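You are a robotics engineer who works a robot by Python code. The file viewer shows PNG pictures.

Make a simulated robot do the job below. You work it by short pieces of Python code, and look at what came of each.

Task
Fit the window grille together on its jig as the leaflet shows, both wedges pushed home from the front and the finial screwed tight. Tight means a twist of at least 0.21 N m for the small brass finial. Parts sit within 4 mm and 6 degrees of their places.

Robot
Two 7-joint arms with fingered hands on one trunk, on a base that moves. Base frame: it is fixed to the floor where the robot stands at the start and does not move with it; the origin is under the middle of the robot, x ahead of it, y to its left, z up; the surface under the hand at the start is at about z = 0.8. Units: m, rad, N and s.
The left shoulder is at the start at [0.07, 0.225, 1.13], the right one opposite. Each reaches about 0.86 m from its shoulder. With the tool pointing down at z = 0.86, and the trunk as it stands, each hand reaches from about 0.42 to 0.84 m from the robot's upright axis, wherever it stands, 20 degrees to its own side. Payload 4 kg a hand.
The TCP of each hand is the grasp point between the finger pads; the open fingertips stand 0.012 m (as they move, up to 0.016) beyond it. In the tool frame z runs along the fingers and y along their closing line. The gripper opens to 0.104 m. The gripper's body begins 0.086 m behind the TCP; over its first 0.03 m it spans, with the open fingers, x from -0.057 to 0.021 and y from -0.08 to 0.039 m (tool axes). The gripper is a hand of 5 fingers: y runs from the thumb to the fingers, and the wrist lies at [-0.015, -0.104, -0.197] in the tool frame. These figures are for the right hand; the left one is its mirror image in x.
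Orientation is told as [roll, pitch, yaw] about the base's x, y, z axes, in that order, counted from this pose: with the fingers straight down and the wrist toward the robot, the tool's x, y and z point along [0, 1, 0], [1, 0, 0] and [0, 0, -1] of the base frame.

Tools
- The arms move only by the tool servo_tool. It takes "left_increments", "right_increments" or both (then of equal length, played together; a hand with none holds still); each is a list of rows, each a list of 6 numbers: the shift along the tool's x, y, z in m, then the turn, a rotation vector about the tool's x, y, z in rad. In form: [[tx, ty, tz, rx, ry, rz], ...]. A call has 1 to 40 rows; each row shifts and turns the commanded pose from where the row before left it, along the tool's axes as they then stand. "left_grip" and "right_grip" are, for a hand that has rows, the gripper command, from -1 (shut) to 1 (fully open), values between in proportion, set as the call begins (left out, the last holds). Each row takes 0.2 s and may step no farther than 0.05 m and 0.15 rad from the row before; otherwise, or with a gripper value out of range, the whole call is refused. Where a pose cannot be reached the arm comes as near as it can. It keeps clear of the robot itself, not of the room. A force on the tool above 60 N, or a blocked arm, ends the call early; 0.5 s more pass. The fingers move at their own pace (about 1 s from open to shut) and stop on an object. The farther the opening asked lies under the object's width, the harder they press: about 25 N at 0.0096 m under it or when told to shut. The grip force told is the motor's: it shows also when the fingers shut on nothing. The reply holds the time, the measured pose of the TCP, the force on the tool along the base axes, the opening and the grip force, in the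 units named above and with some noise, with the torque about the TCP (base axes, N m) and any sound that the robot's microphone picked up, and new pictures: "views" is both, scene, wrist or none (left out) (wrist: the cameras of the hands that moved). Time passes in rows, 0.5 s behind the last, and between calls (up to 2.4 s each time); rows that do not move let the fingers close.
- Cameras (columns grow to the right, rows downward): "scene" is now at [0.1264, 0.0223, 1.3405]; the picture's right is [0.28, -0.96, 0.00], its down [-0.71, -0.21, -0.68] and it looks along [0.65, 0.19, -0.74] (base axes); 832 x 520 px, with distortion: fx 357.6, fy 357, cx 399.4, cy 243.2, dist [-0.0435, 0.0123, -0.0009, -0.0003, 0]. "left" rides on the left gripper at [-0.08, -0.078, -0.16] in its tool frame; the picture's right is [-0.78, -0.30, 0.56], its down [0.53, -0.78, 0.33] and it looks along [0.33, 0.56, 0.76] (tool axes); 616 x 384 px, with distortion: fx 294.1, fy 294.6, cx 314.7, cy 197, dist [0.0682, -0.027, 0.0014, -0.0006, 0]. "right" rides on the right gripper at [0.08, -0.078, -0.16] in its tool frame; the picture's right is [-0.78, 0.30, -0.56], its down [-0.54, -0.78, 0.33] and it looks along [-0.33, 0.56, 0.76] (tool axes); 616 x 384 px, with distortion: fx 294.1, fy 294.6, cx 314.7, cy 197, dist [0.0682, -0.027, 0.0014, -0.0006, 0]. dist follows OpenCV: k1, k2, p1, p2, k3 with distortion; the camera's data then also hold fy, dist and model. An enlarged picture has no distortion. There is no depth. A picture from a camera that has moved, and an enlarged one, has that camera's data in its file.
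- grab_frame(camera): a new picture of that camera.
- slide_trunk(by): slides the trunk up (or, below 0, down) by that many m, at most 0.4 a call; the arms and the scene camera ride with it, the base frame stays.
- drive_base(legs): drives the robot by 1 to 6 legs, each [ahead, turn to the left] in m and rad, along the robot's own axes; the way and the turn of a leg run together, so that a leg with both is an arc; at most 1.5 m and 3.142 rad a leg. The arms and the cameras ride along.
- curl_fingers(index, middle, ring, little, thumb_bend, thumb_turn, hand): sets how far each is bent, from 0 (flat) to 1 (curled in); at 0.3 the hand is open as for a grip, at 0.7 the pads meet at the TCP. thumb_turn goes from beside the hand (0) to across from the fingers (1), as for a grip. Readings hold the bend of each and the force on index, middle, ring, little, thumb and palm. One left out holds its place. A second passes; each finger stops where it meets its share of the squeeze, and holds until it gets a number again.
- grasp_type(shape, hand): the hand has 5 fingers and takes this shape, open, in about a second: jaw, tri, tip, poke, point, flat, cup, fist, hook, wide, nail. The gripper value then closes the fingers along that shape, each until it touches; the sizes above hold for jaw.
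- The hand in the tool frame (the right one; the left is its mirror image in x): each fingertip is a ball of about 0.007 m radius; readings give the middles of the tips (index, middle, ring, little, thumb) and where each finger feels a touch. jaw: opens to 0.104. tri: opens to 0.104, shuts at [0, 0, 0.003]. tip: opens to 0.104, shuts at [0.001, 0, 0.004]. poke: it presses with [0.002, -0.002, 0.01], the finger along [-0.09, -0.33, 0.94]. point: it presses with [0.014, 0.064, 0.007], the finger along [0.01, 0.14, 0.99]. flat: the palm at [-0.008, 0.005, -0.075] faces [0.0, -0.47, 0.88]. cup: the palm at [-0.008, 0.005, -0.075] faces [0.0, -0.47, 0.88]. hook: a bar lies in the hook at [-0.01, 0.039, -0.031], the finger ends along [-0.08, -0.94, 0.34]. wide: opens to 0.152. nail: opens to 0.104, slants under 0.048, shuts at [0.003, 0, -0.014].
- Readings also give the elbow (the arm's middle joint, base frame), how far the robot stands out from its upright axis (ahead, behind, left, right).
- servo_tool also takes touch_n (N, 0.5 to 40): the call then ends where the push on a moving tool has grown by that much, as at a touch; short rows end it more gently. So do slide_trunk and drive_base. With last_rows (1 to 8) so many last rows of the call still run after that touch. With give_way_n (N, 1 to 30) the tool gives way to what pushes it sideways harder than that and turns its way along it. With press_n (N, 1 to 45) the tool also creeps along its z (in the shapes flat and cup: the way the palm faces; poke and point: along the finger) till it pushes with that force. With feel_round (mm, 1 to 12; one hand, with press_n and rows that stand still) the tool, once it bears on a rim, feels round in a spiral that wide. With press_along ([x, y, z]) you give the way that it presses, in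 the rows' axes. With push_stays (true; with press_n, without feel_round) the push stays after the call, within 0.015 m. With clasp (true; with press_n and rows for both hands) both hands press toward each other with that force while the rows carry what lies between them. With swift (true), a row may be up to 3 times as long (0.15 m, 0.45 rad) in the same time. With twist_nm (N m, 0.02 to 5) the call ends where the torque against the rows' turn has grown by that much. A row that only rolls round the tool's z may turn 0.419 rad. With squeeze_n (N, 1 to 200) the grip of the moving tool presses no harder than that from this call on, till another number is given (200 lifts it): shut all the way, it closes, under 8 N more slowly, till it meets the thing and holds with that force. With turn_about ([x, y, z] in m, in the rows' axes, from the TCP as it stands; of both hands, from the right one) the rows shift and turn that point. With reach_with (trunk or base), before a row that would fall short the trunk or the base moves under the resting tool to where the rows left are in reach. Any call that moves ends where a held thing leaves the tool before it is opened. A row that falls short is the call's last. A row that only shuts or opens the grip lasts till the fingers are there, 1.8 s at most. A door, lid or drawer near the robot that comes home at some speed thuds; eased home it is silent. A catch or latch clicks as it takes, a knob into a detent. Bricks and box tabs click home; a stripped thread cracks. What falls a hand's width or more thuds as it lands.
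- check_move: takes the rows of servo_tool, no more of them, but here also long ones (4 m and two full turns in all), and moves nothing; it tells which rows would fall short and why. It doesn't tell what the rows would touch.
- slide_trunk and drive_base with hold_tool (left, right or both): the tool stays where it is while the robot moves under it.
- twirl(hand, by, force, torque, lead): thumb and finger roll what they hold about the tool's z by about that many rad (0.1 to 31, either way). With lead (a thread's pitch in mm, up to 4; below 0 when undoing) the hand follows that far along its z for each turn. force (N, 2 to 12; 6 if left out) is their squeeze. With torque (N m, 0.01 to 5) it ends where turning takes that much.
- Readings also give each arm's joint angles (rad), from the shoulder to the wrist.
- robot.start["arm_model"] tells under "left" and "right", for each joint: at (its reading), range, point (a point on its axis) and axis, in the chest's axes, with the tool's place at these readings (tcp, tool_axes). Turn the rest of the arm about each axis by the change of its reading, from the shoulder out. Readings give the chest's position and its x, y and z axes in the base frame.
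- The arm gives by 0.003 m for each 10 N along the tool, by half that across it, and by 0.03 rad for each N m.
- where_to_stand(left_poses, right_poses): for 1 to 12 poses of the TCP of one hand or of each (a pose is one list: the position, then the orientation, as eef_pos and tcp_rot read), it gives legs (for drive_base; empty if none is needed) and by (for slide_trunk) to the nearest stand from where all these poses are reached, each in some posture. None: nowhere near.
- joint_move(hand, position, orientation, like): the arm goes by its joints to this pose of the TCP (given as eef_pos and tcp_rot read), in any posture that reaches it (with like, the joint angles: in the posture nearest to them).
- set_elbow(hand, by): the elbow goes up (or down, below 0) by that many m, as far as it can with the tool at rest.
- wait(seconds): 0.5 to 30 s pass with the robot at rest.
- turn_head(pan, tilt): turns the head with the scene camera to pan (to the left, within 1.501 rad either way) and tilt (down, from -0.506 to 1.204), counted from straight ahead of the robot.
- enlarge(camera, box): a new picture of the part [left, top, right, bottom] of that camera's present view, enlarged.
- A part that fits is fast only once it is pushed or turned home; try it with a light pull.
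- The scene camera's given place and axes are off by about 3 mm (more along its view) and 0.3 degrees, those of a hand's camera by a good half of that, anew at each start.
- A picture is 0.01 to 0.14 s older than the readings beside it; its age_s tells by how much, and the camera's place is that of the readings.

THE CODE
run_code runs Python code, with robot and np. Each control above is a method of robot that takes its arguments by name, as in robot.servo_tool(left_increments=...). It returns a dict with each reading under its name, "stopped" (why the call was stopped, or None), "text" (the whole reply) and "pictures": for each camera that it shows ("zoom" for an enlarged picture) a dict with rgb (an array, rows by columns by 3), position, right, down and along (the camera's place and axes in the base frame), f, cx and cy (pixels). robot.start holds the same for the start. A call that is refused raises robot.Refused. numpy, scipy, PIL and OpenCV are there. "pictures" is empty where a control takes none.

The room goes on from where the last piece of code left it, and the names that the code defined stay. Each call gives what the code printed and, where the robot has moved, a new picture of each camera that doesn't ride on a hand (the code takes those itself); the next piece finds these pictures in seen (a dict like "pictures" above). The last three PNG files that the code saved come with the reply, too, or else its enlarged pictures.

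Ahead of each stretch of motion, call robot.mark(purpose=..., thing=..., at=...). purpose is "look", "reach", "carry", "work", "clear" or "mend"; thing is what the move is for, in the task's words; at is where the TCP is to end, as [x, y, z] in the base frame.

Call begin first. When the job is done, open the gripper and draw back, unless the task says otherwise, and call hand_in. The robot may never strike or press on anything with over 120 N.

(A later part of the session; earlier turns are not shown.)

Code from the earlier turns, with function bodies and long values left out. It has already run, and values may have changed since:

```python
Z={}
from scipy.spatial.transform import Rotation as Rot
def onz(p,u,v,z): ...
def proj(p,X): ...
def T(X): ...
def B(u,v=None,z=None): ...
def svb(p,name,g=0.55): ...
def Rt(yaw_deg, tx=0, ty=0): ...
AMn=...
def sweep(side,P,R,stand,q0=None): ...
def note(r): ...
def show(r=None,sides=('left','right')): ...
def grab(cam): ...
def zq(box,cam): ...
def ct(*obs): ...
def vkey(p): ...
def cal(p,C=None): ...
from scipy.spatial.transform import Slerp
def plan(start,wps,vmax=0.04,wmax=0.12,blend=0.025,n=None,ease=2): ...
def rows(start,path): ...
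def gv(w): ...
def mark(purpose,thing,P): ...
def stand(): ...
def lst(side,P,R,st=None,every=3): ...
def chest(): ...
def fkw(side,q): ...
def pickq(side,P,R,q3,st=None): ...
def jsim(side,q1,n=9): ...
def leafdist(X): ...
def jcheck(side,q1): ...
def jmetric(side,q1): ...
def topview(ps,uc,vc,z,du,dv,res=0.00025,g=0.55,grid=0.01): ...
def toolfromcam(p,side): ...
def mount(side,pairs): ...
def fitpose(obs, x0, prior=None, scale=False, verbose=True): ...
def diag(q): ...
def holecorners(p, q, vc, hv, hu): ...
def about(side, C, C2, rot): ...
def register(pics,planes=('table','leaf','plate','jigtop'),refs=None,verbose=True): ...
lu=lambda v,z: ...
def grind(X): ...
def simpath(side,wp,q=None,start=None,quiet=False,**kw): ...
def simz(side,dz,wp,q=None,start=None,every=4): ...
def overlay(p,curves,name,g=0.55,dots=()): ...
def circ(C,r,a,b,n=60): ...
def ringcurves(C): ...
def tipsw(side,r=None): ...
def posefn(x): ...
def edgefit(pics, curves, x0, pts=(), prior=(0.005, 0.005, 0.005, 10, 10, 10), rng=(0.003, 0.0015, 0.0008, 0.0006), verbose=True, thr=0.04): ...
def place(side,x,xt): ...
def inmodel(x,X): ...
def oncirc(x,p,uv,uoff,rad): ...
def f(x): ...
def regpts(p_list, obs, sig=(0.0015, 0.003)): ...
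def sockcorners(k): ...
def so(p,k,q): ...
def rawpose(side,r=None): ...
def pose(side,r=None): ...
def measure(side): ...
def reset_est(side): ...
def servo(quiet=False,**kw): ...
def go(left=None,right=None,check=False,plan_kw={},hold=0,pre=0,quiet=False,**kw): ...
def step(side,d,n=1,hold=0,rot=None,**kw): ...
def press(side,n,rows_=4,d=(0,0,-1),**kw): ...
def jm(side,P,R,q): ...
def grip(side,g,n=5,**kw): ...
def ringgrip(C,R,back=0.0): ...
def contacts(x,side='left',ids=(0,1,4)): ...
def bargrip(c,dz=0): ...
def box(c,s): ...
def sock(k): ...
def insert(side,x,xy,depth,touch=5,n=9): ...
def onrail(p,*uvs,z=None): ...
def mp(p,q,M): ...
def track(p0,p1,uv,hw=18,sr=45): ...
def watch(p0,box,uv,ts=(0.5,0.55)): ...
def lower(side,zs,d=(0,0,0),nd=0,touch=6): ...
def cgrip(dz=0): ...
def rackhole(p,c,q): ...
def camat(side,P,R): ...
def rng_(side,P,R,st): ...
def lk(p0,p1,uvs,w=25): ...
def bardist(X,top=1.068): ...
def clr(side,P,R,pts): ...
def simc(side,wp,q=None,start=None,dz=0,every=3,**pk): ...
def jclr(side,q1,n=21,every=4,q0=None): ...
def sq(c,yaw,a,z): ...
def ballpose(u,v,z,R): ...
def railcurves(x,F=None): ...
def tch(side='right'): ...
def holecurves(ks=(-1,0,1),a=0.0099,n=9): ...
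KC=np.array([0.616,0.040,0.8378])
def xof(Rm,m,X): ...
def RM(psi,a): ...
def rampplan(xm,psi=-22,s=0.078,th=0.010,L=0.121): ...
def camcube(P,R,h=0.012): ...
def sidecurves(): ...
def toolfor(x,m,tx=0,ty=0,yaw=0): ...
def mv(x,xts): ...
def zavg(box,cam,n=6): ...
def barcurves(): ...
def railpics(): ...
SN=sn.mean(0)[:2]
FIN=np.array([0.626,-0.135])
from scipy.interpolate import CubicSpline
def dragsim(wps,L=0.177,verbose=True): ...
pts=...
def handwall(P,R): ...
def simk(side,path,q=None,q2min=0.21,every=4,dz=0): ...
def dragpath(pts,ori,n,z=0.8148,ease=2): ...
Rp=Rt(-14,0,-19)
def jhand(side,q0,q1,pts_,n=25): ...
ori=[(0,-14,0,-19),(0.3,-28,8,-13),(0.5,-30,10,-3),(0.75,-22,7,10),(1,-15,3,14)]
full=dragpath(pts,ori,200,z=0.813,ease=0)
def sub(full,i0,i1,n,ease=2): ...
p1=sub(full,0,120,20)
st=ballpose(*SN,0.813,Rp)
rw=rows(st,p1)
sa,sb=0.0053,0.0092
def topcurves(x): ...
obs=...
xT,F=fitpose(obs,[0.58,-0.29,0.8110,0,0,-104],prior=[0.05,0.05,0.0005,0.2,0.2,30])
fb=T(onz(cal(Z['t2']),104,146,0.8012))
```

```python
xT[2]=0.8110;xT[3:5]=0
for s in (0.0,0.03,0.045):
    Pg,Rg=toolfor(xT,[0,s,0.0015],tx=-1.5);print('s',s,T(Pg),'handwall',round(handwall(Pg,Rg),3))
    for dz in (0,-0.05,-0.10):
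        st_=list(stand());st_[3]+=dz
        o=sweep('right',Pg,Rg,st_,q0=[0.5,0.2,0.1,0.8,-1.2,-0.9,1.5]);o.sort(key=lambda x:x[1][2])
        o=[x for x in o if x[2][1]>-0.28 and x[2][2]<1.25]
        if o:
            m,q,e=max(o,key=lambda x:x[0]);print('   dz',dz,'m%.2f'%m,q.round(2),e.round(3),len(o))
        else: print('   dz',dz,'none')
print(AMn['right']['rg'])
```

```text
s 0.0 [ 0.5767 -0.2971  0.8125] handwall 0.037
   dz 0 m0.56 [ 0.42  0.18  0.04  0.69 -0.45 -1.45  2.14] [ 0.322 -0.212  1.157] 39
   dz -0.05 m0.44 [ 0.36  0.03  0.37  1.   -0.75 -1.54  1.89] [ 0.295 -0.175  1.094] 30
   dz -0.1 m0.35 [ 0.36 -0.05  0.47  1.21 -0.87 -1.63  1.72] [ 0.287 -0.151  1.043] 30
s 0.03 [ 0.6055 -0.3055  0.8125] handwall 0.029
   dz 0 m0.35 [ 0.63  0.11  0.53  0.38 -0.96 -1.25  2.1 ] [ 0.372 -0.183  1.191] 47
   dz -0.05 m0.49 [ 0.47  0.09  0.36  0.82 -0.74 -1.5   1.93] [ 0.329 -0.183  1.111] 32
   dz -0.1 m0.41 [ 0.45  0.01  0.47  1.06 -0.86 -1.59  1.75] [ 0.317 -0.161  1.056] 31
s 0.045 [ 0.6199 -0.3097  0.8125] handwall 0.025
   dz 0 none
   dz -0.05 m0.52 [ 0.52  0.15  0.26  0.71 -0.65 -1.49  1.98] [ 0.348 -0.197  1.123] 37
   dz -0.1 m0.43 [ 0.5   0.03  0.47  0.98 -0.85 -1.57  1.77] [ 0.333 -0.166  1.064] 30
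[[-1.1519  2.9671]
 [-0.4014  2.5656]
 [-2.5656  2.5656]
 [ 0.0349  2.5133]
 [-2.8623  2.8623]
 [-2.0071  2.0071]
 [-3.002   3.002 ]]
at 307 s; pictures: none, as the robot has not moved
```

```python
Pg,Rg=toolfor(xT,[0.002,0.003,0.0015],tx=-1.5)
P,R=pose('right')
wa=[(P+[0,0,0.02],R),(B(0.475,-0.18,0.86),Rt(-50,3,0))]
pl1=plan((P,R),wa,vmax=0.025,blend=0.008);q1=simk('right',pl1,every=0)
wb=[(B(0.55,-0.265,0.855),Rt(-95,0,0)),(Pg+[0,0,0.025],Rg),(Pg+[0,0,0.003],Rg)]
pl2=plan(wa[-1],wb,vmax=0.025,blend=0.01);q2=simk('right',pl2,q=q1,every=3)
def objpose(P,R,x,xt):
    R1=Rot.from_rotvec(np.radians(B(np.array(x[3:6])))).as_matrix();R2=Rot.from_rotvec(np.radians(B(np.array(xt[3:6],float)))).as_matrix()
    dR=R2@R1.T;return B(xt[:3])+dR@(P-B(x[:3])),dR@R
psi=-25.;al=np.degrees(np.arcsin(0.0372/0.203));xtR=xof(RM(psi,al),(0,0.082,-0.010),KC);e=np.array((0,-0.121,-0.010));E1=T(posefn(xtR)(e));dirv=np.array([np.sin(np.radians(-psi)),np.cos(np.radians(psi)),0])
low=[[0.56,-0.287,0.817,0,0,-106],[0.50,-0.245,0.817,0,0,-102],[0.472,-0.20,0.817,0,0,-95],[0.47,-0.14,0.817,0,0,-72],[0.488,-0.115,0.819,0,0,-42],xof(RM(psi-2,7),e,E1-0.07*dirv+[0,0,0.004]),xof(RM(psi,al+2),e,E1-0.045*dirv+[0,0,0.004]),xof(RM(psi,al+2),e,E1+[0,0,0.004])]
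pl3=plan((Pg,Rg),[objpose(Pg,Rg,xT,t) for t in low],vmax=0.016,wmax=0.07,blend=0.012);q3=simk('right',pl3,q=q2,every=4)
def railclear(path,P0,R0,x):
    M=np.array([[i*0.017,s,-0.01] for i in(-1,0,1) for s in np.linspace(-0.121,0.121,25)]);X0=posefn(x)(M);o=[]
    for P,R in path:
        X=T(P+(X0-P0)@(R@R0.T).T) if False else np.array([T(v) for v in P+(X0-P0)@(R@R0.T).T])
        def dd(c,r,top): return np.sqrt(np.maximum(np.linalg.norm(X[:,:2]-c,axis=1)-r,0)**2+np.maximum(X[:,2]-top,0)**2).min()
        rk=np.sqrt(np.maximum(0.616-X[:,0],0)**2+np.maximum(0.04-X[:,1],0)**2+np.maximum(X[:,2]-0.8378,0)**2).min()
        o.append([dd(FIN,0.013,0.84),dd(np.array([0.383,-0.278]),0.01,0.82),dd(np.array([0.41,-0.02]),0.02,0.82),dd(np.array([0.398,-0.04]),0.01,0.82),rk,X[:,1].min()+0.378,X[:,2].min()-0.8012])
    print('fin,w2,w1,w1tip,rack,wall,table',np.min(o,0).round(3))
railclear(pl3,Pg,Rg,xT)
```

```text
min cam,wrist,fore,wall,margin,handwall [0.103 0.144 0.143 0.017 0.611 0.132] n 7 q [-0.19  0.21 -0.23  1.67 -0.44 -1.37  1.51]
   [ 0.479 -0.184  0.86 ] cam 0.133 wrist 0.144 fore 0.143 wall 0.027 m 0.61 j2 elb [ 0.14 -0.27  1.12] [-0.17  0.21 -0.23]
   [ 0.507 -0.216  0.858] cam 0.197 wrist 0.156 fore 0.155 wall 0.038 m 0.50 j6 elb [ 0.18 -0.26  1.12] [-0.04  0.21 -0.18]
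   [ 0.539 -0.253  0.856] cam 0.253 wrist 0.194 fore 0.187 wall 0.051 m 0.40 j6 elb [ 0.24 -0.24  1.13] [ 0.12  0.21 -0.11]
   [ 0.576 -0.296  0.836] cam 0.318 wrist 0.258 fore 0.212 wall 0.068 m 0.45 j6 elb [ 0.31 -0.23  1.15] [ 0.36  0.22 -0.03]
   [ 0.579 -0.3    0.816] cam 0.323 wrist 0.263 fore 0.209 wall 0.075 m 0.54 j6 elb [ 0.32 -0.22  1.16] [ 0.42  0.21 -0.03]
 min cam,wrist,fore,wall,margin,handwall [0.133 0.144 0.143 0.027 0.384 0.034] n 12 q [ 0.42  0.21 -0.03  0.7  -0.39 -1.46  2.15]
   [ 0.575 -0.297  0.814] cam 0.319 wrist 0.258 fore 0.207 wall 0.076 m 0.54 j6 elb [ 0.32 -0.22  1.16] [ 0.41  0.2  -0.03]
   [ 0.528 -0.266  0.818] cam 0.266 wrist 0.205 fore 0.191 wall 0.063 m 0.40 j6 elb [ 0.26 -0.23  1.13] [ 0.22  0.2  -0.13]
   [ 0.486 -0.221  0.818] cam 0.204 wrist 0.144 fore 0.142 wall 0.053 m 0.32 j6 elb [ 0.23 -0.24  1.13] [ 0.1   0.21 -0.3 ]
   [ 0.474 -0.175  0.818] cam 0.151 wrist 0.094 fore 0.092 wall 0.053 m 0.34 j6 elb [ 0.22 -0.24  1.12] [ 0.07  0.21 -0.45]
   [ 0.475 -0.139  0.819] cam 0.107 wrist 0.067 fore 0.065 wall 0.050 m 0.42 j6 elb [ 0.21 -0.25  1.12] [ 0.07  0.22 -0.58]
   [ 0.485 -0.124  0.82 ] cam 0.075 wrist 0.072 fore 0.070 wall 0.031 m 0.53 j6 elb [ 0.22 -0.26  1.13] [ 0.07  0.29 -0.68]
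   [ 0.507 -0.11   0.823] cam 0.059 wrist 0.084 fore 0.083 wall 0.011 m 0.69 j6 elb [ 0.23 -0.28  1.13] [ 0.09  0.36 -0.75]
   [ 0.56  -0.089  0.835] cam 0.075 wrist 0.105 fore 0.104 wall -0.003 m 0.83 j2 elb [ 0.26 -0.3   1.15] [ 0.16  0.43 -0.77]
   [ 0.581 -0.039  0.843] cam 0.066 wrist 0.072 fore 0.071 wall 0.030 m 0.74 j2 elb [ 0.27 -0.27  1.14] [ 0.23  0.34 -0.78]
   [ 0.584 -0.034  0.843] cam 0.067 wrist 0.068 fore 0.067 wall 0.034 m 0.73 j2 elb [ 0.27 -0.26  1.14] [ 0.25  0.33 -0.78]
 min cam,wrist,fore,wall,margin,handwall [ 0.058  0.067  0.065 -0.003  0.316  0.037] n 34 q [ 0.25  0.33 -0.78  1.29 -0.3  -1.01  1.73]
fin,w2,w1,w1tip,rack,wall,table [0.022 0.024 0.087 0.09  0.011 0.033 0.001]
at 307 s; pictures: none, as the robot has not moved
```

```python
mark('reach','top rail',Pg)
r=go(right=wa,plan_kw=dict(vmax=0.025,blend=0.008))
r=note(robot.grasp_type(shape='tri',hand='right'));show(r,['right'])
pl2=plan(pose('right'),wb[:2],vmax=0.025,blend=0.01);q2=simk('right',pl2,every=0)
r=go(right=wb[:2],plan_kw=dict(vmax=0.025,blend=0.01),right_grip=gv(0.037),squeeze_n=11);tch()
Z['a']=grab('right');overlay(Z['a'],topcurves(xT),'b.png');pc=cal(Z['a']);uv=proj(pc,B(*xT[:3]));u1=proj(pc,posefn(xT)([0,0.1,0]))
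Z['m3']=zq([uv[0]-72,uv[1]-45,uv[0]+72,uv[1]+45],'right');overlay(Z['m3'],topcurves(xT),'a.png')
Z['mL']=zq([u1[0]-64,u1[1]-40,u1[0]+64,u1[1]+40],'right');overlay(Z['mL'],topcurves(xT),'c.png')
```

```text
t 308.5 stopped None chest [0.0294, 0.0079, 1.4447]
  right T [ 0.4745 -0.1803  0.859 ] yaw,ru,rv [-50.11  -0.06   3.21] F [0.8 0.5 0.2] M [-0.   -0.01  0.01] w 0.0 gf 0.0 elb [ 0.107 -0.196  1.12 ]
    q [-0.209, -0.058, 0.033, 1.663, -0.609, -1.223, 1.251] ff [0.1, 0.1, 0.0, 0.1, 0.1, 0.0]
  > right joints allow a turn about the tool's z of: [0.349, -1.745]
    est right [ 0.4747 -0.1801  0.8597]
t 309.4 stopped None chest [0.0291, 0.0079, 1.4447]
  right T [ 0.4742 -0.1801  0.8589] yaw,ru,rv [-50.05  -0.11   3.38] F [-0.3  0.5  0. ] M [-0.   -0.01 -0.01] w 0.0952 gf 0.0 elb [ 0.107 -0.196  1.12 ]
    q [-0.209, -0.058, 0.033, 1.663, -0.609, -1.223, 1.25] ff [0.0, 0.0, 0.1, 0.1, 0.0, 0.0]
 min cam,wrist,fore,wall,margin,handwall [0.133 0.144 0.143 0.027 0.382 0.034] n 11 q [ 0.38  0.22 -0.02  0.84 -0.38 -1.56  2.11]
t 312.2 stopped None chest [0.0292, 0.0078, 1.4444]
  right T [ 0.5789 -0.3005  0.8376] yaw,ru,rv [-106.27   -0.11   -1.6 ] F [-0.3 -0.7  0. ] M [ 0.02  0.   -0.01] w 0.038 gf 0.1 elb [ 0.312 -0.223  1.151]
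    q [0.382, 0.204, 0.01, 0.836, -0.412, -1.548, 2.094] ff [0.0, 0.1, 0.0, 0.1, 0.0, 0.0]
  > right joints allow a turn about the tool's z of: [0.524, -2.269]
    est right [ 0.5789 -0.3001  0.8371]
   tips [[0.008, 0.0255, 0.004], [-0.0085, 0.025, 0.0039], [-0.0246, -0.0075, -0.0554], [-0.0006, -0.0268, 0.0029]] 
   touch None
at 312 s; pictures: scene, b.png, a.png, c.png
```

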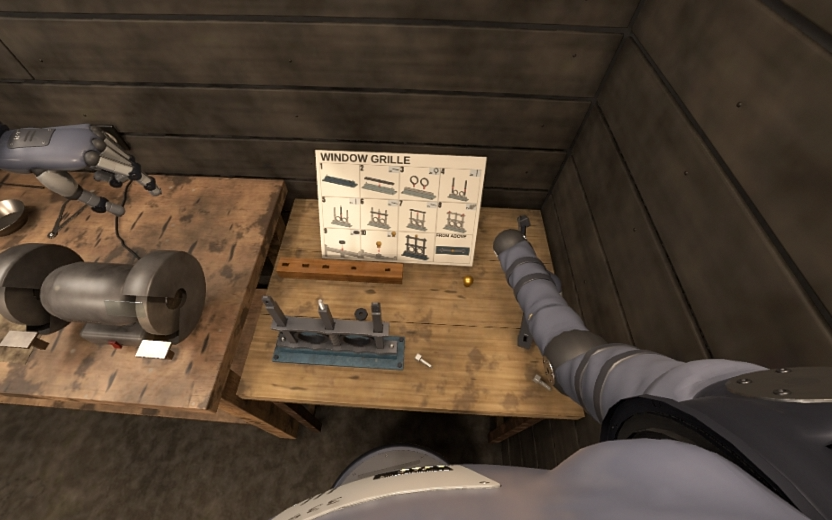

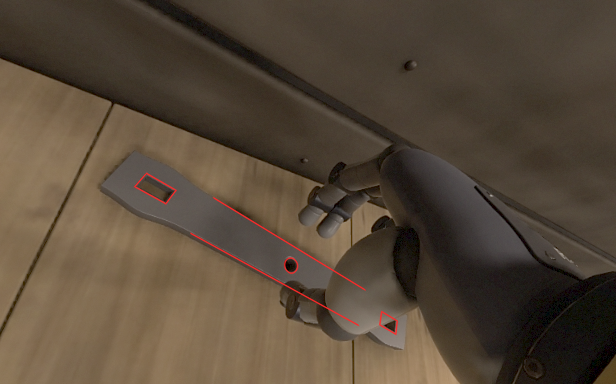

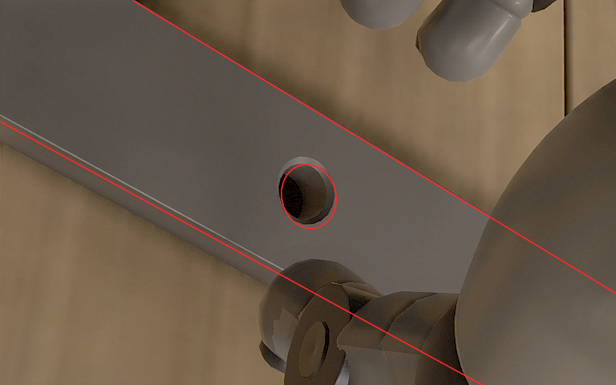

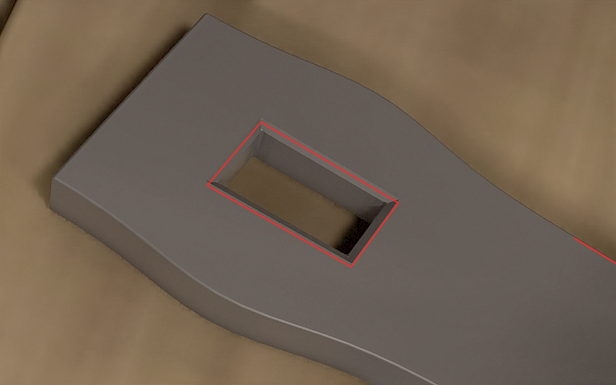

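```python
r=go(right=[(Pg+[0,0,0.002],Rg)],plan_kw=dict(vmax=0.008,ease=2))
r=press('right',4,3);tch()
r=grip('right',-1,4,squeeze_n=11,press_n=5);tch()
r=servo(right_increments=[[0.]*6]*2+[[0,0,0,float(np.radians(1.0)),0,0]]*3+[[0.]*6]*2,turn_about=[0,-0.016,0.003],press_n=16);tch();print(T(tipsw('right'))[[0,1,4]])
Z['m5']=zq([uv[0]-72,uv[1]-55,uv[0]+88,uv[1]+45],'right');overlay(Z['m5'],topcurves(xT),'b.png')
Z['a']=grab('right');pc=cal(Z['a']);u1=proj(pc,posefn(xT)([0,0.1,0]))
Z['mL']=zq([u1[0]-72,u1[1]-45,u1[0]+72,u1[1]+45],'right');overlay(Z['mL'],topcurves(xT),'a.png')
```

```text
t 313.4 stopped None chest [0.0293, 0.0079, 1.4444]
  right T [ 0.58   -0.2992  0.8153] yaw,ru,rv [-106.27   -0.11   -1.6 ] F [-0.3  0.6  0.6] M [-0.03 -0.07  0.02] w 0.038 gf 0.1 elb [ 0.328 -0.218  1.156]
    q [0.433, 0.197, 0.003, 0.681, -0.422, -1.454, 2.142] ff [0.0, 0.1, 0.0, 0.0, 0.1, 0.1]
  > right joints allow a turn about the tool's z of: [0.349, -2.269]
    est right [ 0.5793 -0.2998  0.8149]
t 314.5 stopped None chest [0.028, 0.0083, 1.4441]
  right T [ 0.5801 -0.2988  0.8126] yaw,ru,rv [-106.26    0.11   -1.32] F [-0.9 -0.2  3.7] M [ 0.12 -0.03  0.  ] w 0.0383 gf 0.0 elb [ 0.328 -0.217  1.164]
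    q [0.442, 0.195, 0.002, 0.658, -0.422, -1.435, 2.149] ff [0.0, 0.0, 0.0, 0.0, 4.6, 0.0]
  > right joints allow a turn about the tool's z of: [0.175, -2.269]
    est right [ 0.5805 -0.299   0.8125]
   tips [[0.008, 0.0255, 0.004], [-0.0085, 0.025, 0.0039], [-0.0246, -0.0075, -0.0554], [0.0003, -0.0264, 0.0019]] 
   touch [None, None, None, None, [0.0029, -0.0295, 0.012]]
t 316.4 stopped None chest [0.028, 0.0085, 1.444]
  right T [ 0.5807 -0.2989  0.812 ] yaw,ru,rv [-106.15    0.17   -1.15] F [0.2 0.9 4.4] M [ 0.08 -0.05  0.03] w 0.0269 gf 10.5 elb [ 0.328 -0.217  1.164]
    q [0.44, 0.195, 0.003, 0.66, -0.422, -1.433, 2.149] ff [4.7, 3.9, 0.0, 0.0, 13.1, 0.1]
  > right joints allow a turn about the tool's z of: [0.175, -2.269]
    est right [ 0.5809 -0.2988  0.8119]
   tips [[0.0081, 0.0194, 0.0044], [-0.0083, 0.0194, 0.0028], [-0.0243, -0.007, -0.0626], [0.0005, -0.0183, 0.0023]] 
   touch [[0.0087, 0.0151, 0.0038], [-0.0074, 0.0146, 0.0031], None, None, [0.0009, -0.0157, 0.0054]]
t 318.1 stopped None chest [0.0265, 0.0083, 1.4453]
  right T [ 0.5799 -0.3004  0.8116] yaw,ru,rv [-106.33    0.52    1.03] F [-2.  -0.4 15.7] M [-0.15  0.03 -0.07] w 0.0267 gf 10.6 elb [ 0.322 -0.219  1.158]
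    q [0.419, 0.204, 0.026, 0.696, -0.394, -1.415, 2.126] ff [12.3, 7.1, 0.1, 0.0, 14.0, 0.0]
  > right joints allow a turn about the tool's z of: [0.175, -2.094]
    est right [ 0.5797 -0.2999  0.8116]
   tips [[0.008, 0.0191, 0.0037], [-0.0079, 0.0193, 0.0032], [-0.025, -0.0046, -0.0652], [0.0005, -0.0183, 0.0023]] 
   touch [[0.0084, 0.017, 0.008], [-0.0099, 0.0148, 0.0056], None, None, [0.0019, -0.016, 0.0034]]
[[ 0.5823 -0.3209  0.8076]
 [ 0.5669 -0.3166  0.808 ]
 [ 0.5855 -0.2829  0.8096]]
at 318 s; pictures: scene, b.png, a.png
```

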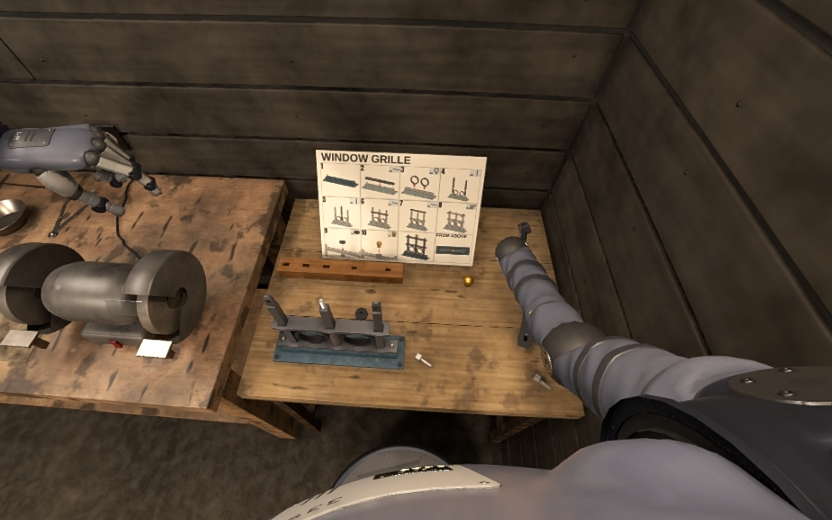

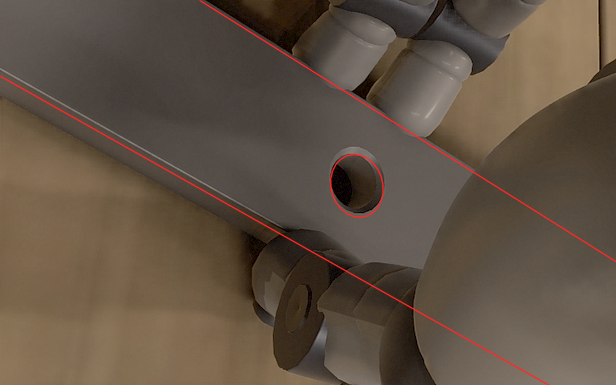

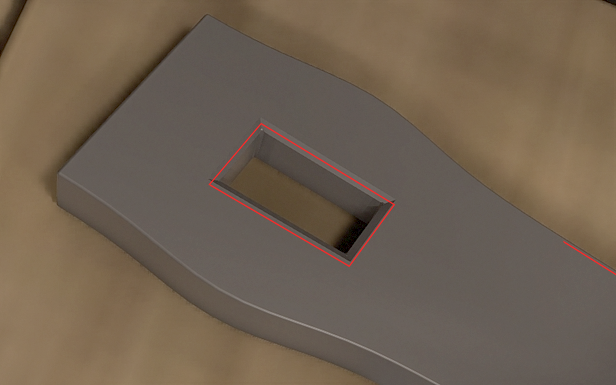

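```python
P0,R0_=pose('right');xT2=xT.copy();xT2[:2]+=[0.0004,-0.0006]
mark('carry','top rail',B(0.576,-0.03,0.835))
path=[(P0+[0,0,z],R0_) for z in (0.002,0.005,0.0075,0.009,0.0105,0.012,0.0135,0.015)]
r=servo(right_increments=rows((P0,R0_),path)+[[0.]*6]*2);tch()
Z['m6']=zq([uv[0]-72,uv[1]-55,uv[0]+88,uv[1]+45],'right');svb(Z['m6'],'b.png')
Z['mL2']=zq([u1[0]-72,u1[1]-45,u1[0]+72,u1[1]+45],'right');svb(Z['mL2'],'a.png')
```

```text
!! off from command [ 0.0001 -0.0007 -0.0093]
t 320.2 stopped None chest [0.0296, 0.0087, 1.4438]
  right T [ 0.5795 -0.3011  0.817 ] yaw,ru,rv [-106.21    0.23    1.43] F [ 0.5 -0.5 -5.2] M [ 0.03  0.02 -0.01] w 0.0254 gf 10.7 elb [ 0.312 -0.226  1.152]
    q [0.386, 0.206, 0.035, 0.778, -0.384, -1.457, 2.098] ff [4.4, 4.0, 0.0, 0.0, 8.1, 0.1]
  > right joints allow a turn about the tool's z of: [0.349, -2.094]
    est right [ 0.5798 -0.3006  0.8172]
   tips [[0.0087, 0.02, 0.0039], [-0.0074, 0.0208, 0.0041], [-0.025, -0.0046, -0.0652], [0.0005, -0.0183, 0.0023]] 
   touch [[0.0093, 0.0153, 0.0035], [-0.0082, 0.0148, 0.0042], None, None, [0.0006, -0.0125, 0.0032]]
at 320 s; pictures: scene, b.png, a.png
```

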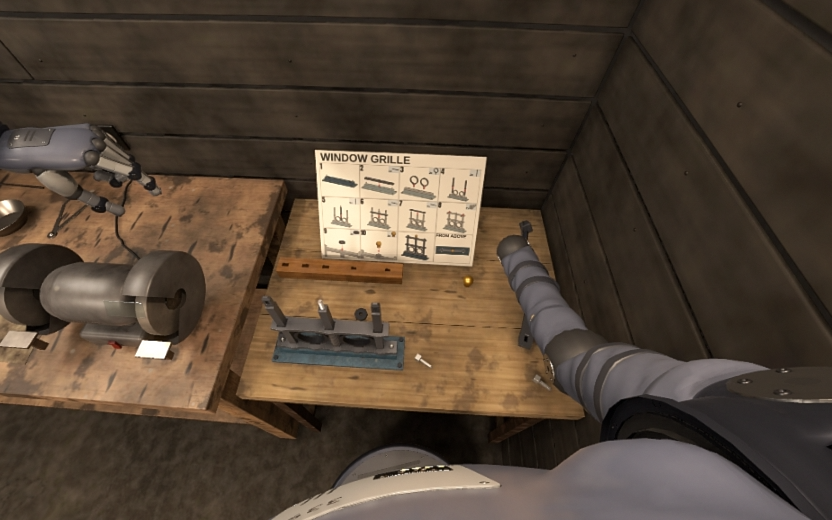

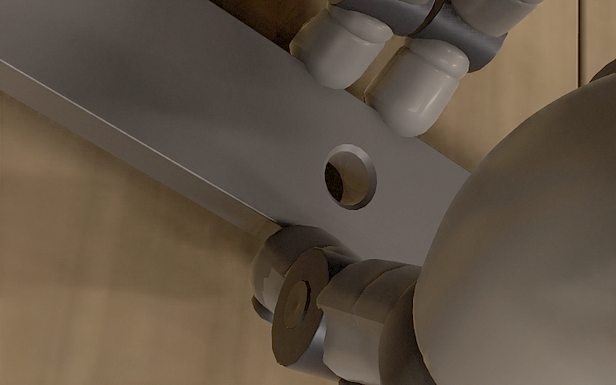

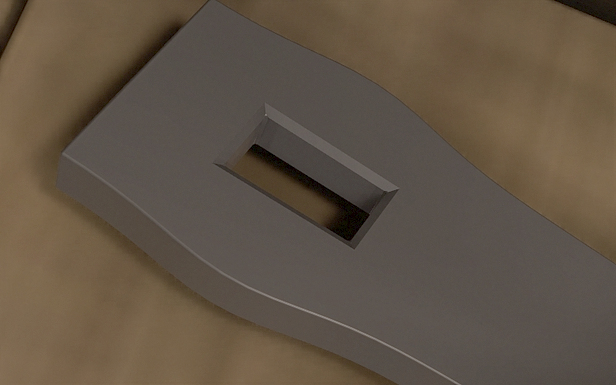

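```python
xn=xT2.copy();xn[2]=0.8153;xn[5]=-107.2
low=[[0.50,-0.245,0.8165,0,0,-102],[0.472,-0.20,0.8165,0,0,-95],[0.472,-0.14,0.8165,0,0,-72],[0.495,-0.11,0.8165,0,0,-45]]
wp=mv(xn,low);P0,R0_=pose('right')
pl3=plan((P0,R0_),wp,vmax=0.016,wmax=0.07,blend=0.012,ease=3);simk('right',pl3,every=0);railclear(pl3,P0,R0_,xn)
r=go(right=wp,plan_kw=dict(vmax=0.016,wmax=0.07,blend=0.012,ease=3));tch()
Z['m7']=zq([uv[0]-72,uv[1]-55,uv[0]+88,uv[1]+45],'right');svb(Z['m7'],'b.png')
Z['mL3']=zq([u1[0]-72,u1[1]-45,u1[0]+72,u1[1]+45],'right');svb(Z['mL3'],'a.png')
```

```text
min cam,wrist,fore,wall,margin,handwall [0.067 0.074 0.073 0.026 0.349 0.034] n 25 q [ 0.08  0.3  -0.67  1.39 -0.34 -1.36  1.8 ]
fin,w2,w1,w1tip,rack,wall,table [0.02  0.024 0.087 0.09  0.071 0.031 0.004]
t 322.5 stopped stopped in row 10 (right hand): the held thing left the tool; the commanded pose is now the measured one chest [0.0297, 0.0086, 1.444]
  right T [ 0.5    -0.2388  0.8231] yaw,ru,rv [-99.52   0.46   1.55] F [ 0.8 -0.7 -0.7] M [-0.03  0.02  0.  ] w 0.0117 gf 0.1 elb [ 0.222 -0.238  1.125]
    q [0.089, 0.183, -0.147, 1.241, -0.328, -1.635, 2.154] ff [0.1, 0.1, 0.0, 0.0, 0.0, 0.1]
  > right joints allow a turn about the tool's z of: [1.571, -6.283]
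  > stopped in row 10 (right hand): the held thing left the tool; the commanded pose is now the measured one
    est right [ 0.4994 -0.2391  0.8233]
   tips [[0.01, 0.0138, 0.0044], [-0.0083, 0.012, 0.0047], [-0.0246, -0.0072, -0.0561], [-0.0002, -0.0117, 0.0036]] 
   touch None
at 323 s; pictures: scene, b.png, a.png
```

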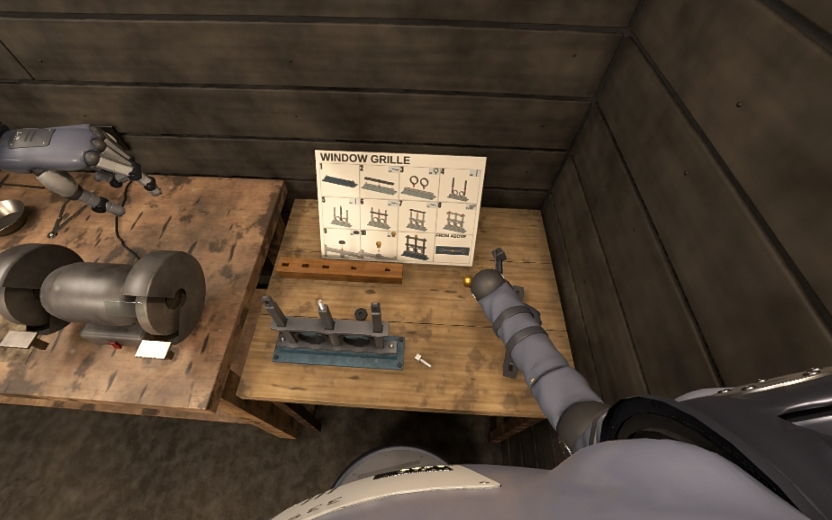

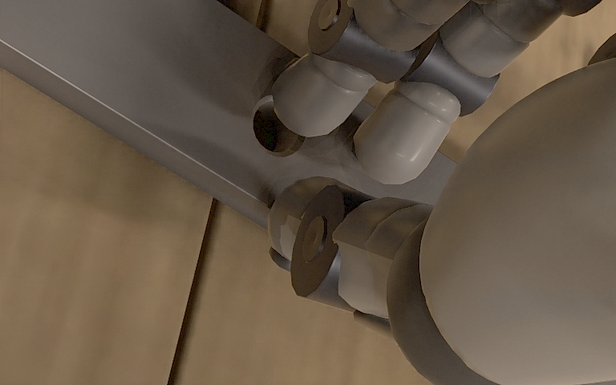

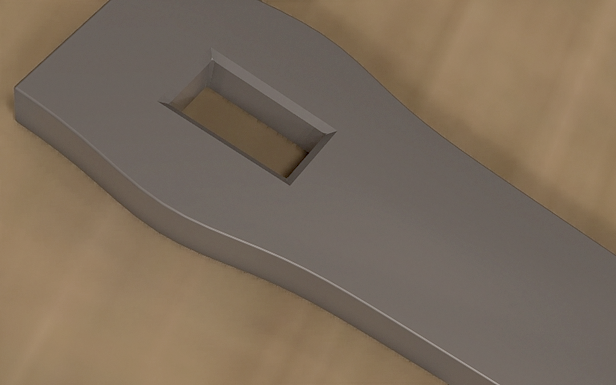

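```python
Z['tN']=zq([492,355,532,381],'scene');svb(Z['tN'],'a.png')
obs=[(Z['mL3'],211,48,(sa,0.1+sb,0)),(Z['mL3'],339,132,(sa,0.1-sb,0)),(Z['mL3'],290,185,(-sa,0.1-sb,0)),(Z['mL3'],158,102,(-sa,0.1+sb,0)),(Z['m7'],279,126,(0,0,0))]
xT,F=fitpose(obs,[0.505,-0.245,0.8110,0,0,-102],prior=[0.05,0.05,0.0004,0.1,0.1,30]);print(F([0,-0.121,0]),F([0,0.121,0]),np.linalg.norm(F([0,-0.121,0])[:2]-FIN))
overlay(Z['tN'],topcurves(xT),'a.png')
def tract(E0,lead,tilts,n=200,Lr=0.242):
    W=np.array(lead);s=np.r_[0,np.cumsum(np.linalg.norm(np.diff(W,axis=0),axis=1))];cs=CubicSpline(s,W,bc_type='natural');ss=np.linspace(0,s[-1],n)
    from scipy.interpolate import PchipInterpolator
    tl=PchipInterpolator(s,tilts)(ss);E=np.array(E0[:2]);o=[]
    for p,t in zip(cs(ss),tl):
        d=(p-E)/np.linalg.norm(p-E);E=p-d*Lr*np.cos(np.radians(t));o.append(xof(RM(-np.degrees(np.arctan2(d[0],d[1])),t),e,[E[0],E[1],E0[2]]))
    return o
E0=F(e);L0_=F([0,0.121,-0.01])[:2];d0=(L0_-E0[:2])/0.242
lead=[L0_,L0_-0.018*d0+[0.002,0.03],(0.598,-0.17),(0.598,-0.11),(0.648,-0.04),(0.652,0.015),(0.638,0.072)]
xs=tract(E0,lead,[0,6,12,13,13,13.2,12.8])
for x in xs[::20]+[xs[-1]]: 
    Fx=posefn(x);d=T(Fx([0,1,0])-Fx([0,0,0]));print(T(Fx(e)).round(3),T(Fx([0,0.121,-0.01])).round(3),round(-np.degrees(np.arctan2(d[0],d[1])),1))
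print('corner in rail',inmodel(xs[-1],B(*KC)[None]))
```

```text
pose [   0.5058   -0.2467    0.8113    0.0106   -0.0149 -101.5881] sd [0.0001 0.0003 0.0004 0.1007 0.1013 0.1466]
 res mm [0.21 0.36 0.05 0.2  0.07]
[ 0.3873 -0.2224  0.8113] [ 0.6244 -0.271   0.8114] 0.25419512394145904
[ 0.387 -0.222  0.801] [ 0.624 -0.271  0.801] -101.6
[ 0.369 -0.22   0.801] [ 0.609 -0.238  0.826] -94.3
[ 0.364 -0.22   0.801] [ 0.601 -0.202  0.843] -85.9
[ 0.367 -0.219  0.801] [ 0.597 -0.165  0.852] -76.8
[ 0.376 -0.216  0.801] [ 0.595 -0.127  0.855] -68.0
[ 0.398 -0.205  0.801] [ 0.606 -0.095  0.856] -62.0
[ 0.429 -0.188  0.801] [ 0.63  -0.066  0.856] -58.9
[ 0.457 -0.17   0.801] [ 0.65  -0.035  0.856] -55.1
[ 0.477 -0.154  0.801] [0.653 0.002 0.856] -48.6
[ 0.492 -0.139  0.801] [0.647 0.039 0.856] -41.2
[ 0.504 -0.123  0.801] [0.638 0.072 0.855] -34.5
corner in rail [[-0.      0.0793 -0.0181]]
at 323 s; pictures: a.png
```

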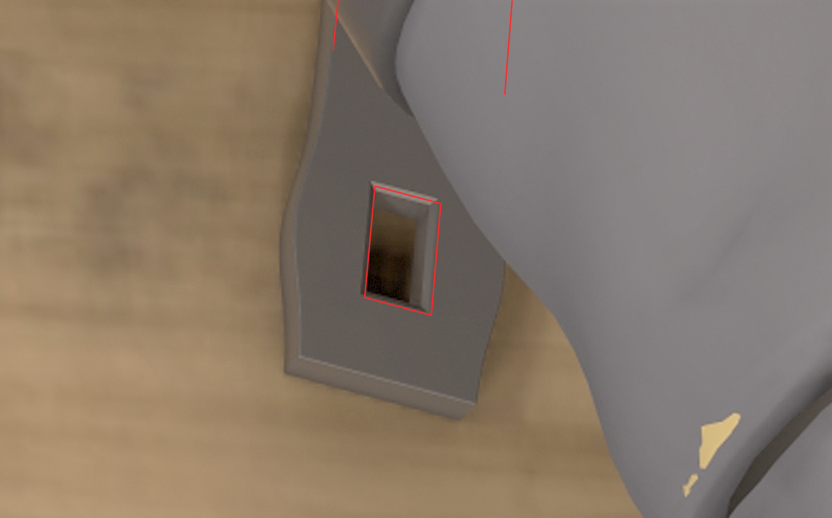

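```python
def mkxs(x):
    F=posefn(x);E0=T(F(e));L0_=T(F([0,0.121,-0.01]))[:2];d0=(L0_-E0[:2])/0.242
    lead=[L0_,L0_-0.012*d0+[0.002,0.03],(0.602,-0.17),(0.603,-0.11),(0.648,-0.04),(0.652,0.013),(0.6345,0.067)]
    E0[2]=0.8006
    return tract(E0,lead,[np.degrees(np.arcsin(np.clip((T(F([0,0.121,-0.01]))[2]-T(F(e))[2])/0.242,0,1))),6,12,13,13,13.0,12.4])
xs=mkxs(xT);print(inmodel(xs[-1],B(*KC)[None]))
Pg,Rg=toolfor(xT,[0.0025,0.048,0.0015],tx=-2)
P,R=pose('right');wb=[(P+[0,0,0.004],R),(Pg+[0,0,0.014],Rg),(Pg+[0,0,0.002],Rg)]
q2=simk('right',plan((P,R),wb,vmax=0.014,blend=0.004),every=0)
def resample(ps,vmax,wmax,ease=3):
    d=[0]+[max(np.linalg.norm(b[0]-a[0])/vmax,Rot.from_matrix(b[1]@a[1].T).magnitude()/wmax) for a,b in zip(ps[:-1],ps[1:])];s=np.cumsum(d);n=int(np.ceil(s[-1]+ease))
    w=np.minimum(np.minimum((np.arange(n)+1)/(ease+1),(n-np.arange(n))/(ease+1)),1);f=np.cumsum(w)/w.sum()*s[-1]
    Q=Slerp(s+np.arange(len(s))*1e-9,Rot.from_matrix([p[1] for p in ps]));Pp=np.array([p[0] for p in ps])
    return [(np.array([np.interp(x,s,Pp[:,i]) for i in range(3)]),Q(min(x,s[-1])).as_matrix()) for x in f]
pl=resample([objpose(Pg,Rg,xT,x) for x in xs],0.014,0.06);q3=simk('right',pl,q=q2,every=3);railclear(pl,Pg,Rg,xT)
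```

```text
[[-0.0002  0.0859 -0.0174]]
 min cam,wrist,fore,wall,margin,handwall [0.235 0.175 0.174 0.05  0.353 0.077] n 8 q [ 0.31  0.2  -0.19  0.91 -0.32 -1.56  2.19]
   [ 0.551 -0.257  0.814] cam 0.264 wrist 0.203 fore 0.184 wall 0.070 m 0.45 j6 elb [ 0.29 -0.23  1.14] [ 0.3   0.2  -0.19]
   [ 0.542 -0.239  0.828] cam 0.231 wrist 0.169 fore 0.165 wall 0.058 m 0.43 j6 elb [ 0.25 -0.24  1.13] [ 0.18  0.21 -0.24]
   [ 0.534 -0.212  0.841] cam 0.196 wrist 0.136 fore 0.135 wall 0.046 m 0.46 j6 elb [ 0.22 -0.25  1.12] [ 0.08  0.23 -0.32]
   [ 0.53  -0.185  0.847] cam 0.171 wrist 0.116 fore 0.114 wall 0.036 m 0.52 j6 elb [ 0.21 -0.26  1.12] [ 0.03  0.25 -0.39]
   [ 0.533 -0.154  0.85 ] cam 0.138 wrist 0.099 fore 0.098 wall 0.032 m 0.59 j6 elb [ 0.2  -0.26  1.12] [ 0.02  0.26 -0.47]
   [ 0.557 -0.121  0.85 ] cam 0.124 wrist 0.080 fore 0.078 wall 0.047 m 0.64 j2 elb [ 0.23 -0.25  1.12] [ 0.1   0.24 -0.52]
   [ 0.584 -0.091  0.85 ] cam 0.119 wrist 0.065 fore 0.063 wall 0.065 m 0.61 j2 elb [ 0.25 -0.23  1.13] [ 0.2   0.21 -0.58]
   [ 0.6   -0.054  0.85 ] cam 0.104 wrist 0.049 fore 0.047 wall 0.083 m 0.58 j2 elb [ 0.27 -0.21  1.13] [ 0.27  0.18 -0.63]
   [ 0.599 -0.014  0.849] cam 0.082 wrist 0.029 fore 0.027 wall 0.091 m 0.56 j2 elb [ 0.28 -0.2   1.13] [ 0.29  0.16 -0.69]
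   [0.595 0.005 0.848] cam 0.071 wrist 0.019 fore 0.017 wall 0.095 m 0.55 j2 elb [ 0.28 -0.2   1.13] [ 0.3   0.15 -0.72]
 min cam,wrist,fore,wall,margin,handwall [0.071 0.019 0.017 0.032 0.433 0.079] n 28 q [ 0.3   0.15 -0.72  1.15 -0.42 -1.13  1.81]
fin,w2,w1,w1tip,rack,wall,table [ 0.016  0.028  0.1    0.109  0.008  0.093 -0.001]
at 323 s; pictures: none, as the robot has not moved
```

```python
mark('mend','top rail',Pg)
r=go(right=wb,plan_kw=dict(vmax=0.012,blend=0.004),right_grip=gv(0.036),squeeze_n=13);tch()
r=press('right',4,3);tch()
r=grip('right',-1,4,squeeze_n=13,press_n=5);tch()
r=press('right',17,5);tch()
r=servo(right_increments=[[0,0,0,float(np.radians(1.0)),0,0]]*3+[[0.]*6]*2,turn_about=[0,-0.016,0.003],press_n=18);tch();print(T(tipsw('right'))[[0,1,4]])
Z['m5']=zq([uv[0]-72,uv[1]-55,uv[0]+88,uv[1]+45],'right');overlay(Z['m5'],topcurves(xT),'b.png')
Z['a']=grab('right');pc=cal(Z['a']);u1=proj(pc,posefn(xT)([0,0.1,0]))
Z['mL']=zq([u1[0]-72,u1[1]-45,u1[0]+72,u1[1]+45],'right');overlay(Z['mL'],topcurves(xT),'a.png')
```

```text
t 324.9 stopped None chest [0.0282, 0.0082, 1.4443]
  right T [ 0.5524 -0.2585  0.8152] yaw,ru,rv [-101.69   -0.11   -2.12] F [ 0.1 -0.8 -0.4] M [ 0.01 -0.01 -0.04] w 0.0331 gf 0.1 elb [ 0.29  -0.22   1.141]
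    q [0.309, 0.183, -0.143, 0.897, -0.36, -1.555, 2.171] ff [0.0, 0.0, 0.1, 0.0, 0.0, 0.0]
  > right joints allow a turn about the tool's z of: [0.698, -3.665]
    est right [ 0.5521 -0.2588  0.8151]
   tips [[0.0094, 0.0253, 0.0039], [-0.0091, 0.0251, 0.0039], [-0.0246, -0.0072, -0.0561], [-0.0006, -0.0266, 0.0031]] 
   touch None
t 325.8 stopped None chest [0.0288, 0.0085, 1.4448]
  right T [ 0.5524 -0.2584  0.8128] yaw,ru,rv [-101.63   -0.06   -1.89] F [-0.8 -0.2  3.8] M [ 0.1  -0.03  0.02] w 0.0335 gf 0.1 elb [ 0.291 -0.216  1.141]
    q [0.314, 0.182, -0.143, 0.88, -0.36, -1.543, 2.175] ff [0.0, 0.0, 0.0, 0.1, 3.8, 0.1]
  > right joints allow a turn about the tool's z of: [0.698, -3.665]
    est right [ 0.5523 -0.2589  0.8127]
   tips [[0.0094, 0.0253, 0.0039], [-0.0091, 0.0251, 0.0039], [-0.0246, -0.0072, -0.0561], [-0.0006, -0.0266, 0.0031]] 
   touch [None, None, None, None, [0.003, -0.0288, 0.0118]]
t 327.6 stopped None chest [0.0291, 0.0087, 1.4447]
  right T [ 0.5526 -0.2585  0.8125] yaw,ru,rv [-101.68    0.06   -1.83] F [0.2 1.6 3.8] M [ 0.12 -0.03 -0.03] w 0.021 gf 12.6 elb [ 0.291 -0.216  1.141]
    q [0.316, 0.18, -0.141, 0.88, -0.36, -1.541, 2.175] ff [7.0, 4.7, 0.1, 0.0, 16.0, 0.0]
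  > right joints allow a turn about the tool's z of: [0.698, -3.665]
    est right [ 0.5524 -0.2583  0.813 ]
   tips [[0.0093, 0.0171, 0.0051], [-0.0089, 0.0176, 0.0027], [-0.0244, -0.0064, -0.0632], [0.0001, -0.0212, 0.0028]] 
   touch [[0.0079, 0.0132, 0.0034], [-0.0096, 0.0122, 0.0039], None, None, [0.0008, -0.0174, 0.0063]]
t 328.8 stopped None chest [0.0255, 0.0085, 1.4457]
  right T [ 0.5532 -0.2581  0.8121] yaw,ru,rv [-101.67    0.52   -1.49] F [-2.5  2.  17.1] M [ 0.31 -0.13 -0.03] w 0.0211 gf 13.0 elb [ 0.29  -0.217  1.141]
    q [0.318, 0.18, -0.14, 0.871, -0.358, -1.529, 2.178] ff [8.1, 5.6, 0.1, 0.0, 27.5, 0.0]
  > right joints allow a turn about the tool's z of: [0.524, -3.665]
    est right [ 0.553  -0.2583  0.8124]
   tips [[0.008, 0.0171, 0.005], [-0.0089, 0.0176, 0.0027], [-0.0244, -0.0052, -0.0652], [-0.0009, -0.0204, 0.003]] 
   touch [[0.0083, 0.0136, 0.0053], [-0.0096, 0.0128, 0.0021], None, None, [0.0008, -0.0196, 0.0075]]
t 330.1 stopped None chest [0.0252, 0.0093, 1.4452]
  right T [ 0.5536 -0.2571  0.8118] yaw,ru,rv [-101.86    0.46    0.63] F [-1.9  0.6 18.5] M [-0.23 -0.06 -0.07] w 0.0213 gf 13.2 elb [ 0.286 -0.22   1.14 ]
    q [0.3, 0.19, -0.117, 0.904, -0.332, -1.515, 2.157] ff [20.4, 4.7, 0.0, 0.0, 16.7, 0.0]
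  > right joints allow a turn about the tool's z of: [0.698, -3.491]
    est right [ 0.5536 -0.2583  0.8117]
   tips [[0.0086, 0.016, 0.0045], [-0.0092, 0.0161, 0.0026], [-0.0244, -0.0052, -0.0652], [-0.0009, -0.0214, 0.0028]] 
   touch [[0.0074, 0.0147, 0.0091], [-0.0094, 0.0124, 0.003], None, None, [-0.0001, -0.0169, 0.0043]]
[[ 0.5588 -0.2745  0.8072]
 [ 0.5414 -0.2709  0.8089]
 [ 0.5572 -0.2359  0.8092]]
at 330 s; pictures: scene, b.png, a.png
```

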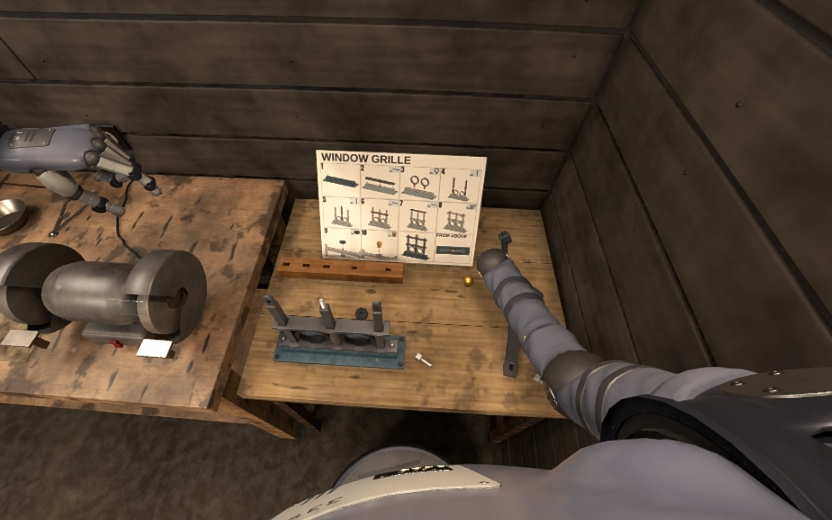

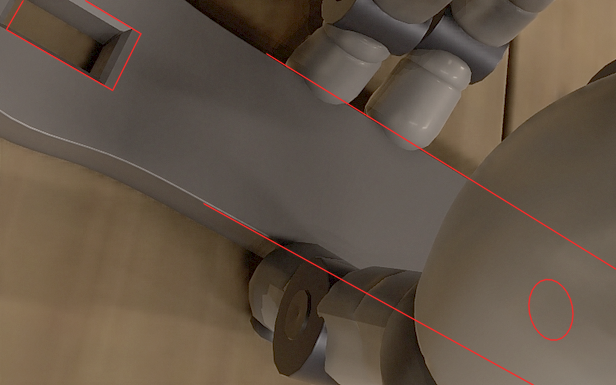

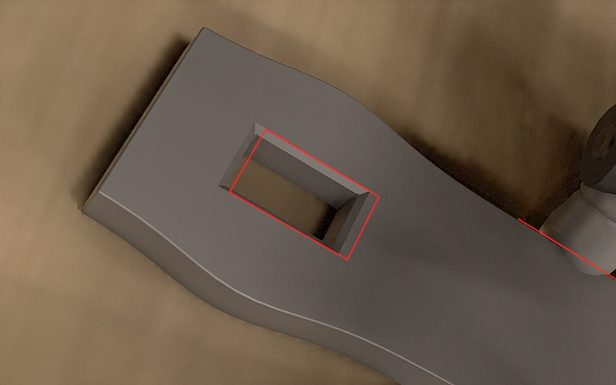

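```python
P0,R0_=pose('right');F=posefn(xT);E0=T(F(e));E0[2]=0.8012
Pa,Ra=place('right',xT,xof(RM(xT[5],3.0),e,E0))
path=[(P0+[0,0,0.009*f],R0_) for f in (0.3,0.65,1)]+[(p+[0,0,0.009],r_) for p,r_ in plan((P0,R0_),[(Pa,Ra)],vmax=0.0025,wmax=0.02,ease=1)]
mark('carry','top rail',B(0.595,0.005,0.842))
r=servo(right_increments=rows((P0,R0_),path)+[[0.]*6]*1);tch();print('wanted',T(Pa))
Z['m6']=zq([uv[0]-72,uv[1]-55,uv[0]+88,uv[1]+45],'right');svb(Z['m6'],'b.png')
Z['mL2']=zq([u1[0]-72,u1[1]-45,u1[0]+72,u1[1]+45],'right');svb(Z['mL2'],'a.png')
```

```text
!! off from command [-0.0026 -0.0005 -0.0089]
t 331.9 stopped None chest [0.0295, 0.0082, 1.4452]
  right T [ 0.5498 -0.2582  0.8208] yaw,ru,rv [-101.84    2.81    0.98] F [-0.4  0.2 -5. ] M [-0.01 -0.01 -0.03] w 0.0204 gf 13.0 elb [ 0.269 -0.229  1.134]
    q [0.237, 0.194, -0.113, 1.025, -0.344, -1.543, 2.171] ff [8.2, 5.0, 0.0, 0.1, 13.3, 0.1]
  > right joints allow a turn about the tool's z of: [1.222, -4.014]
    est right [ 0.5503 -0.2586  0.8206]
   tips [[0.0086, 0.0172, 0.0041], [-0.0078, 0.0178, 0.0033], [-0.0252, -0.0044, -0.066], [-0.0007, -0.0216, 0.0034]] 
   touch [[0.009, 0.0118, 0.0037], [-0.0074, 0.0116, 0.0027], None, None, [0.0004, -0.0162, 0.0028]]
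wanted [ 0.5529 -0.2581  0.8204]
at 332 s; pictures: scene, b.png, a.png
```

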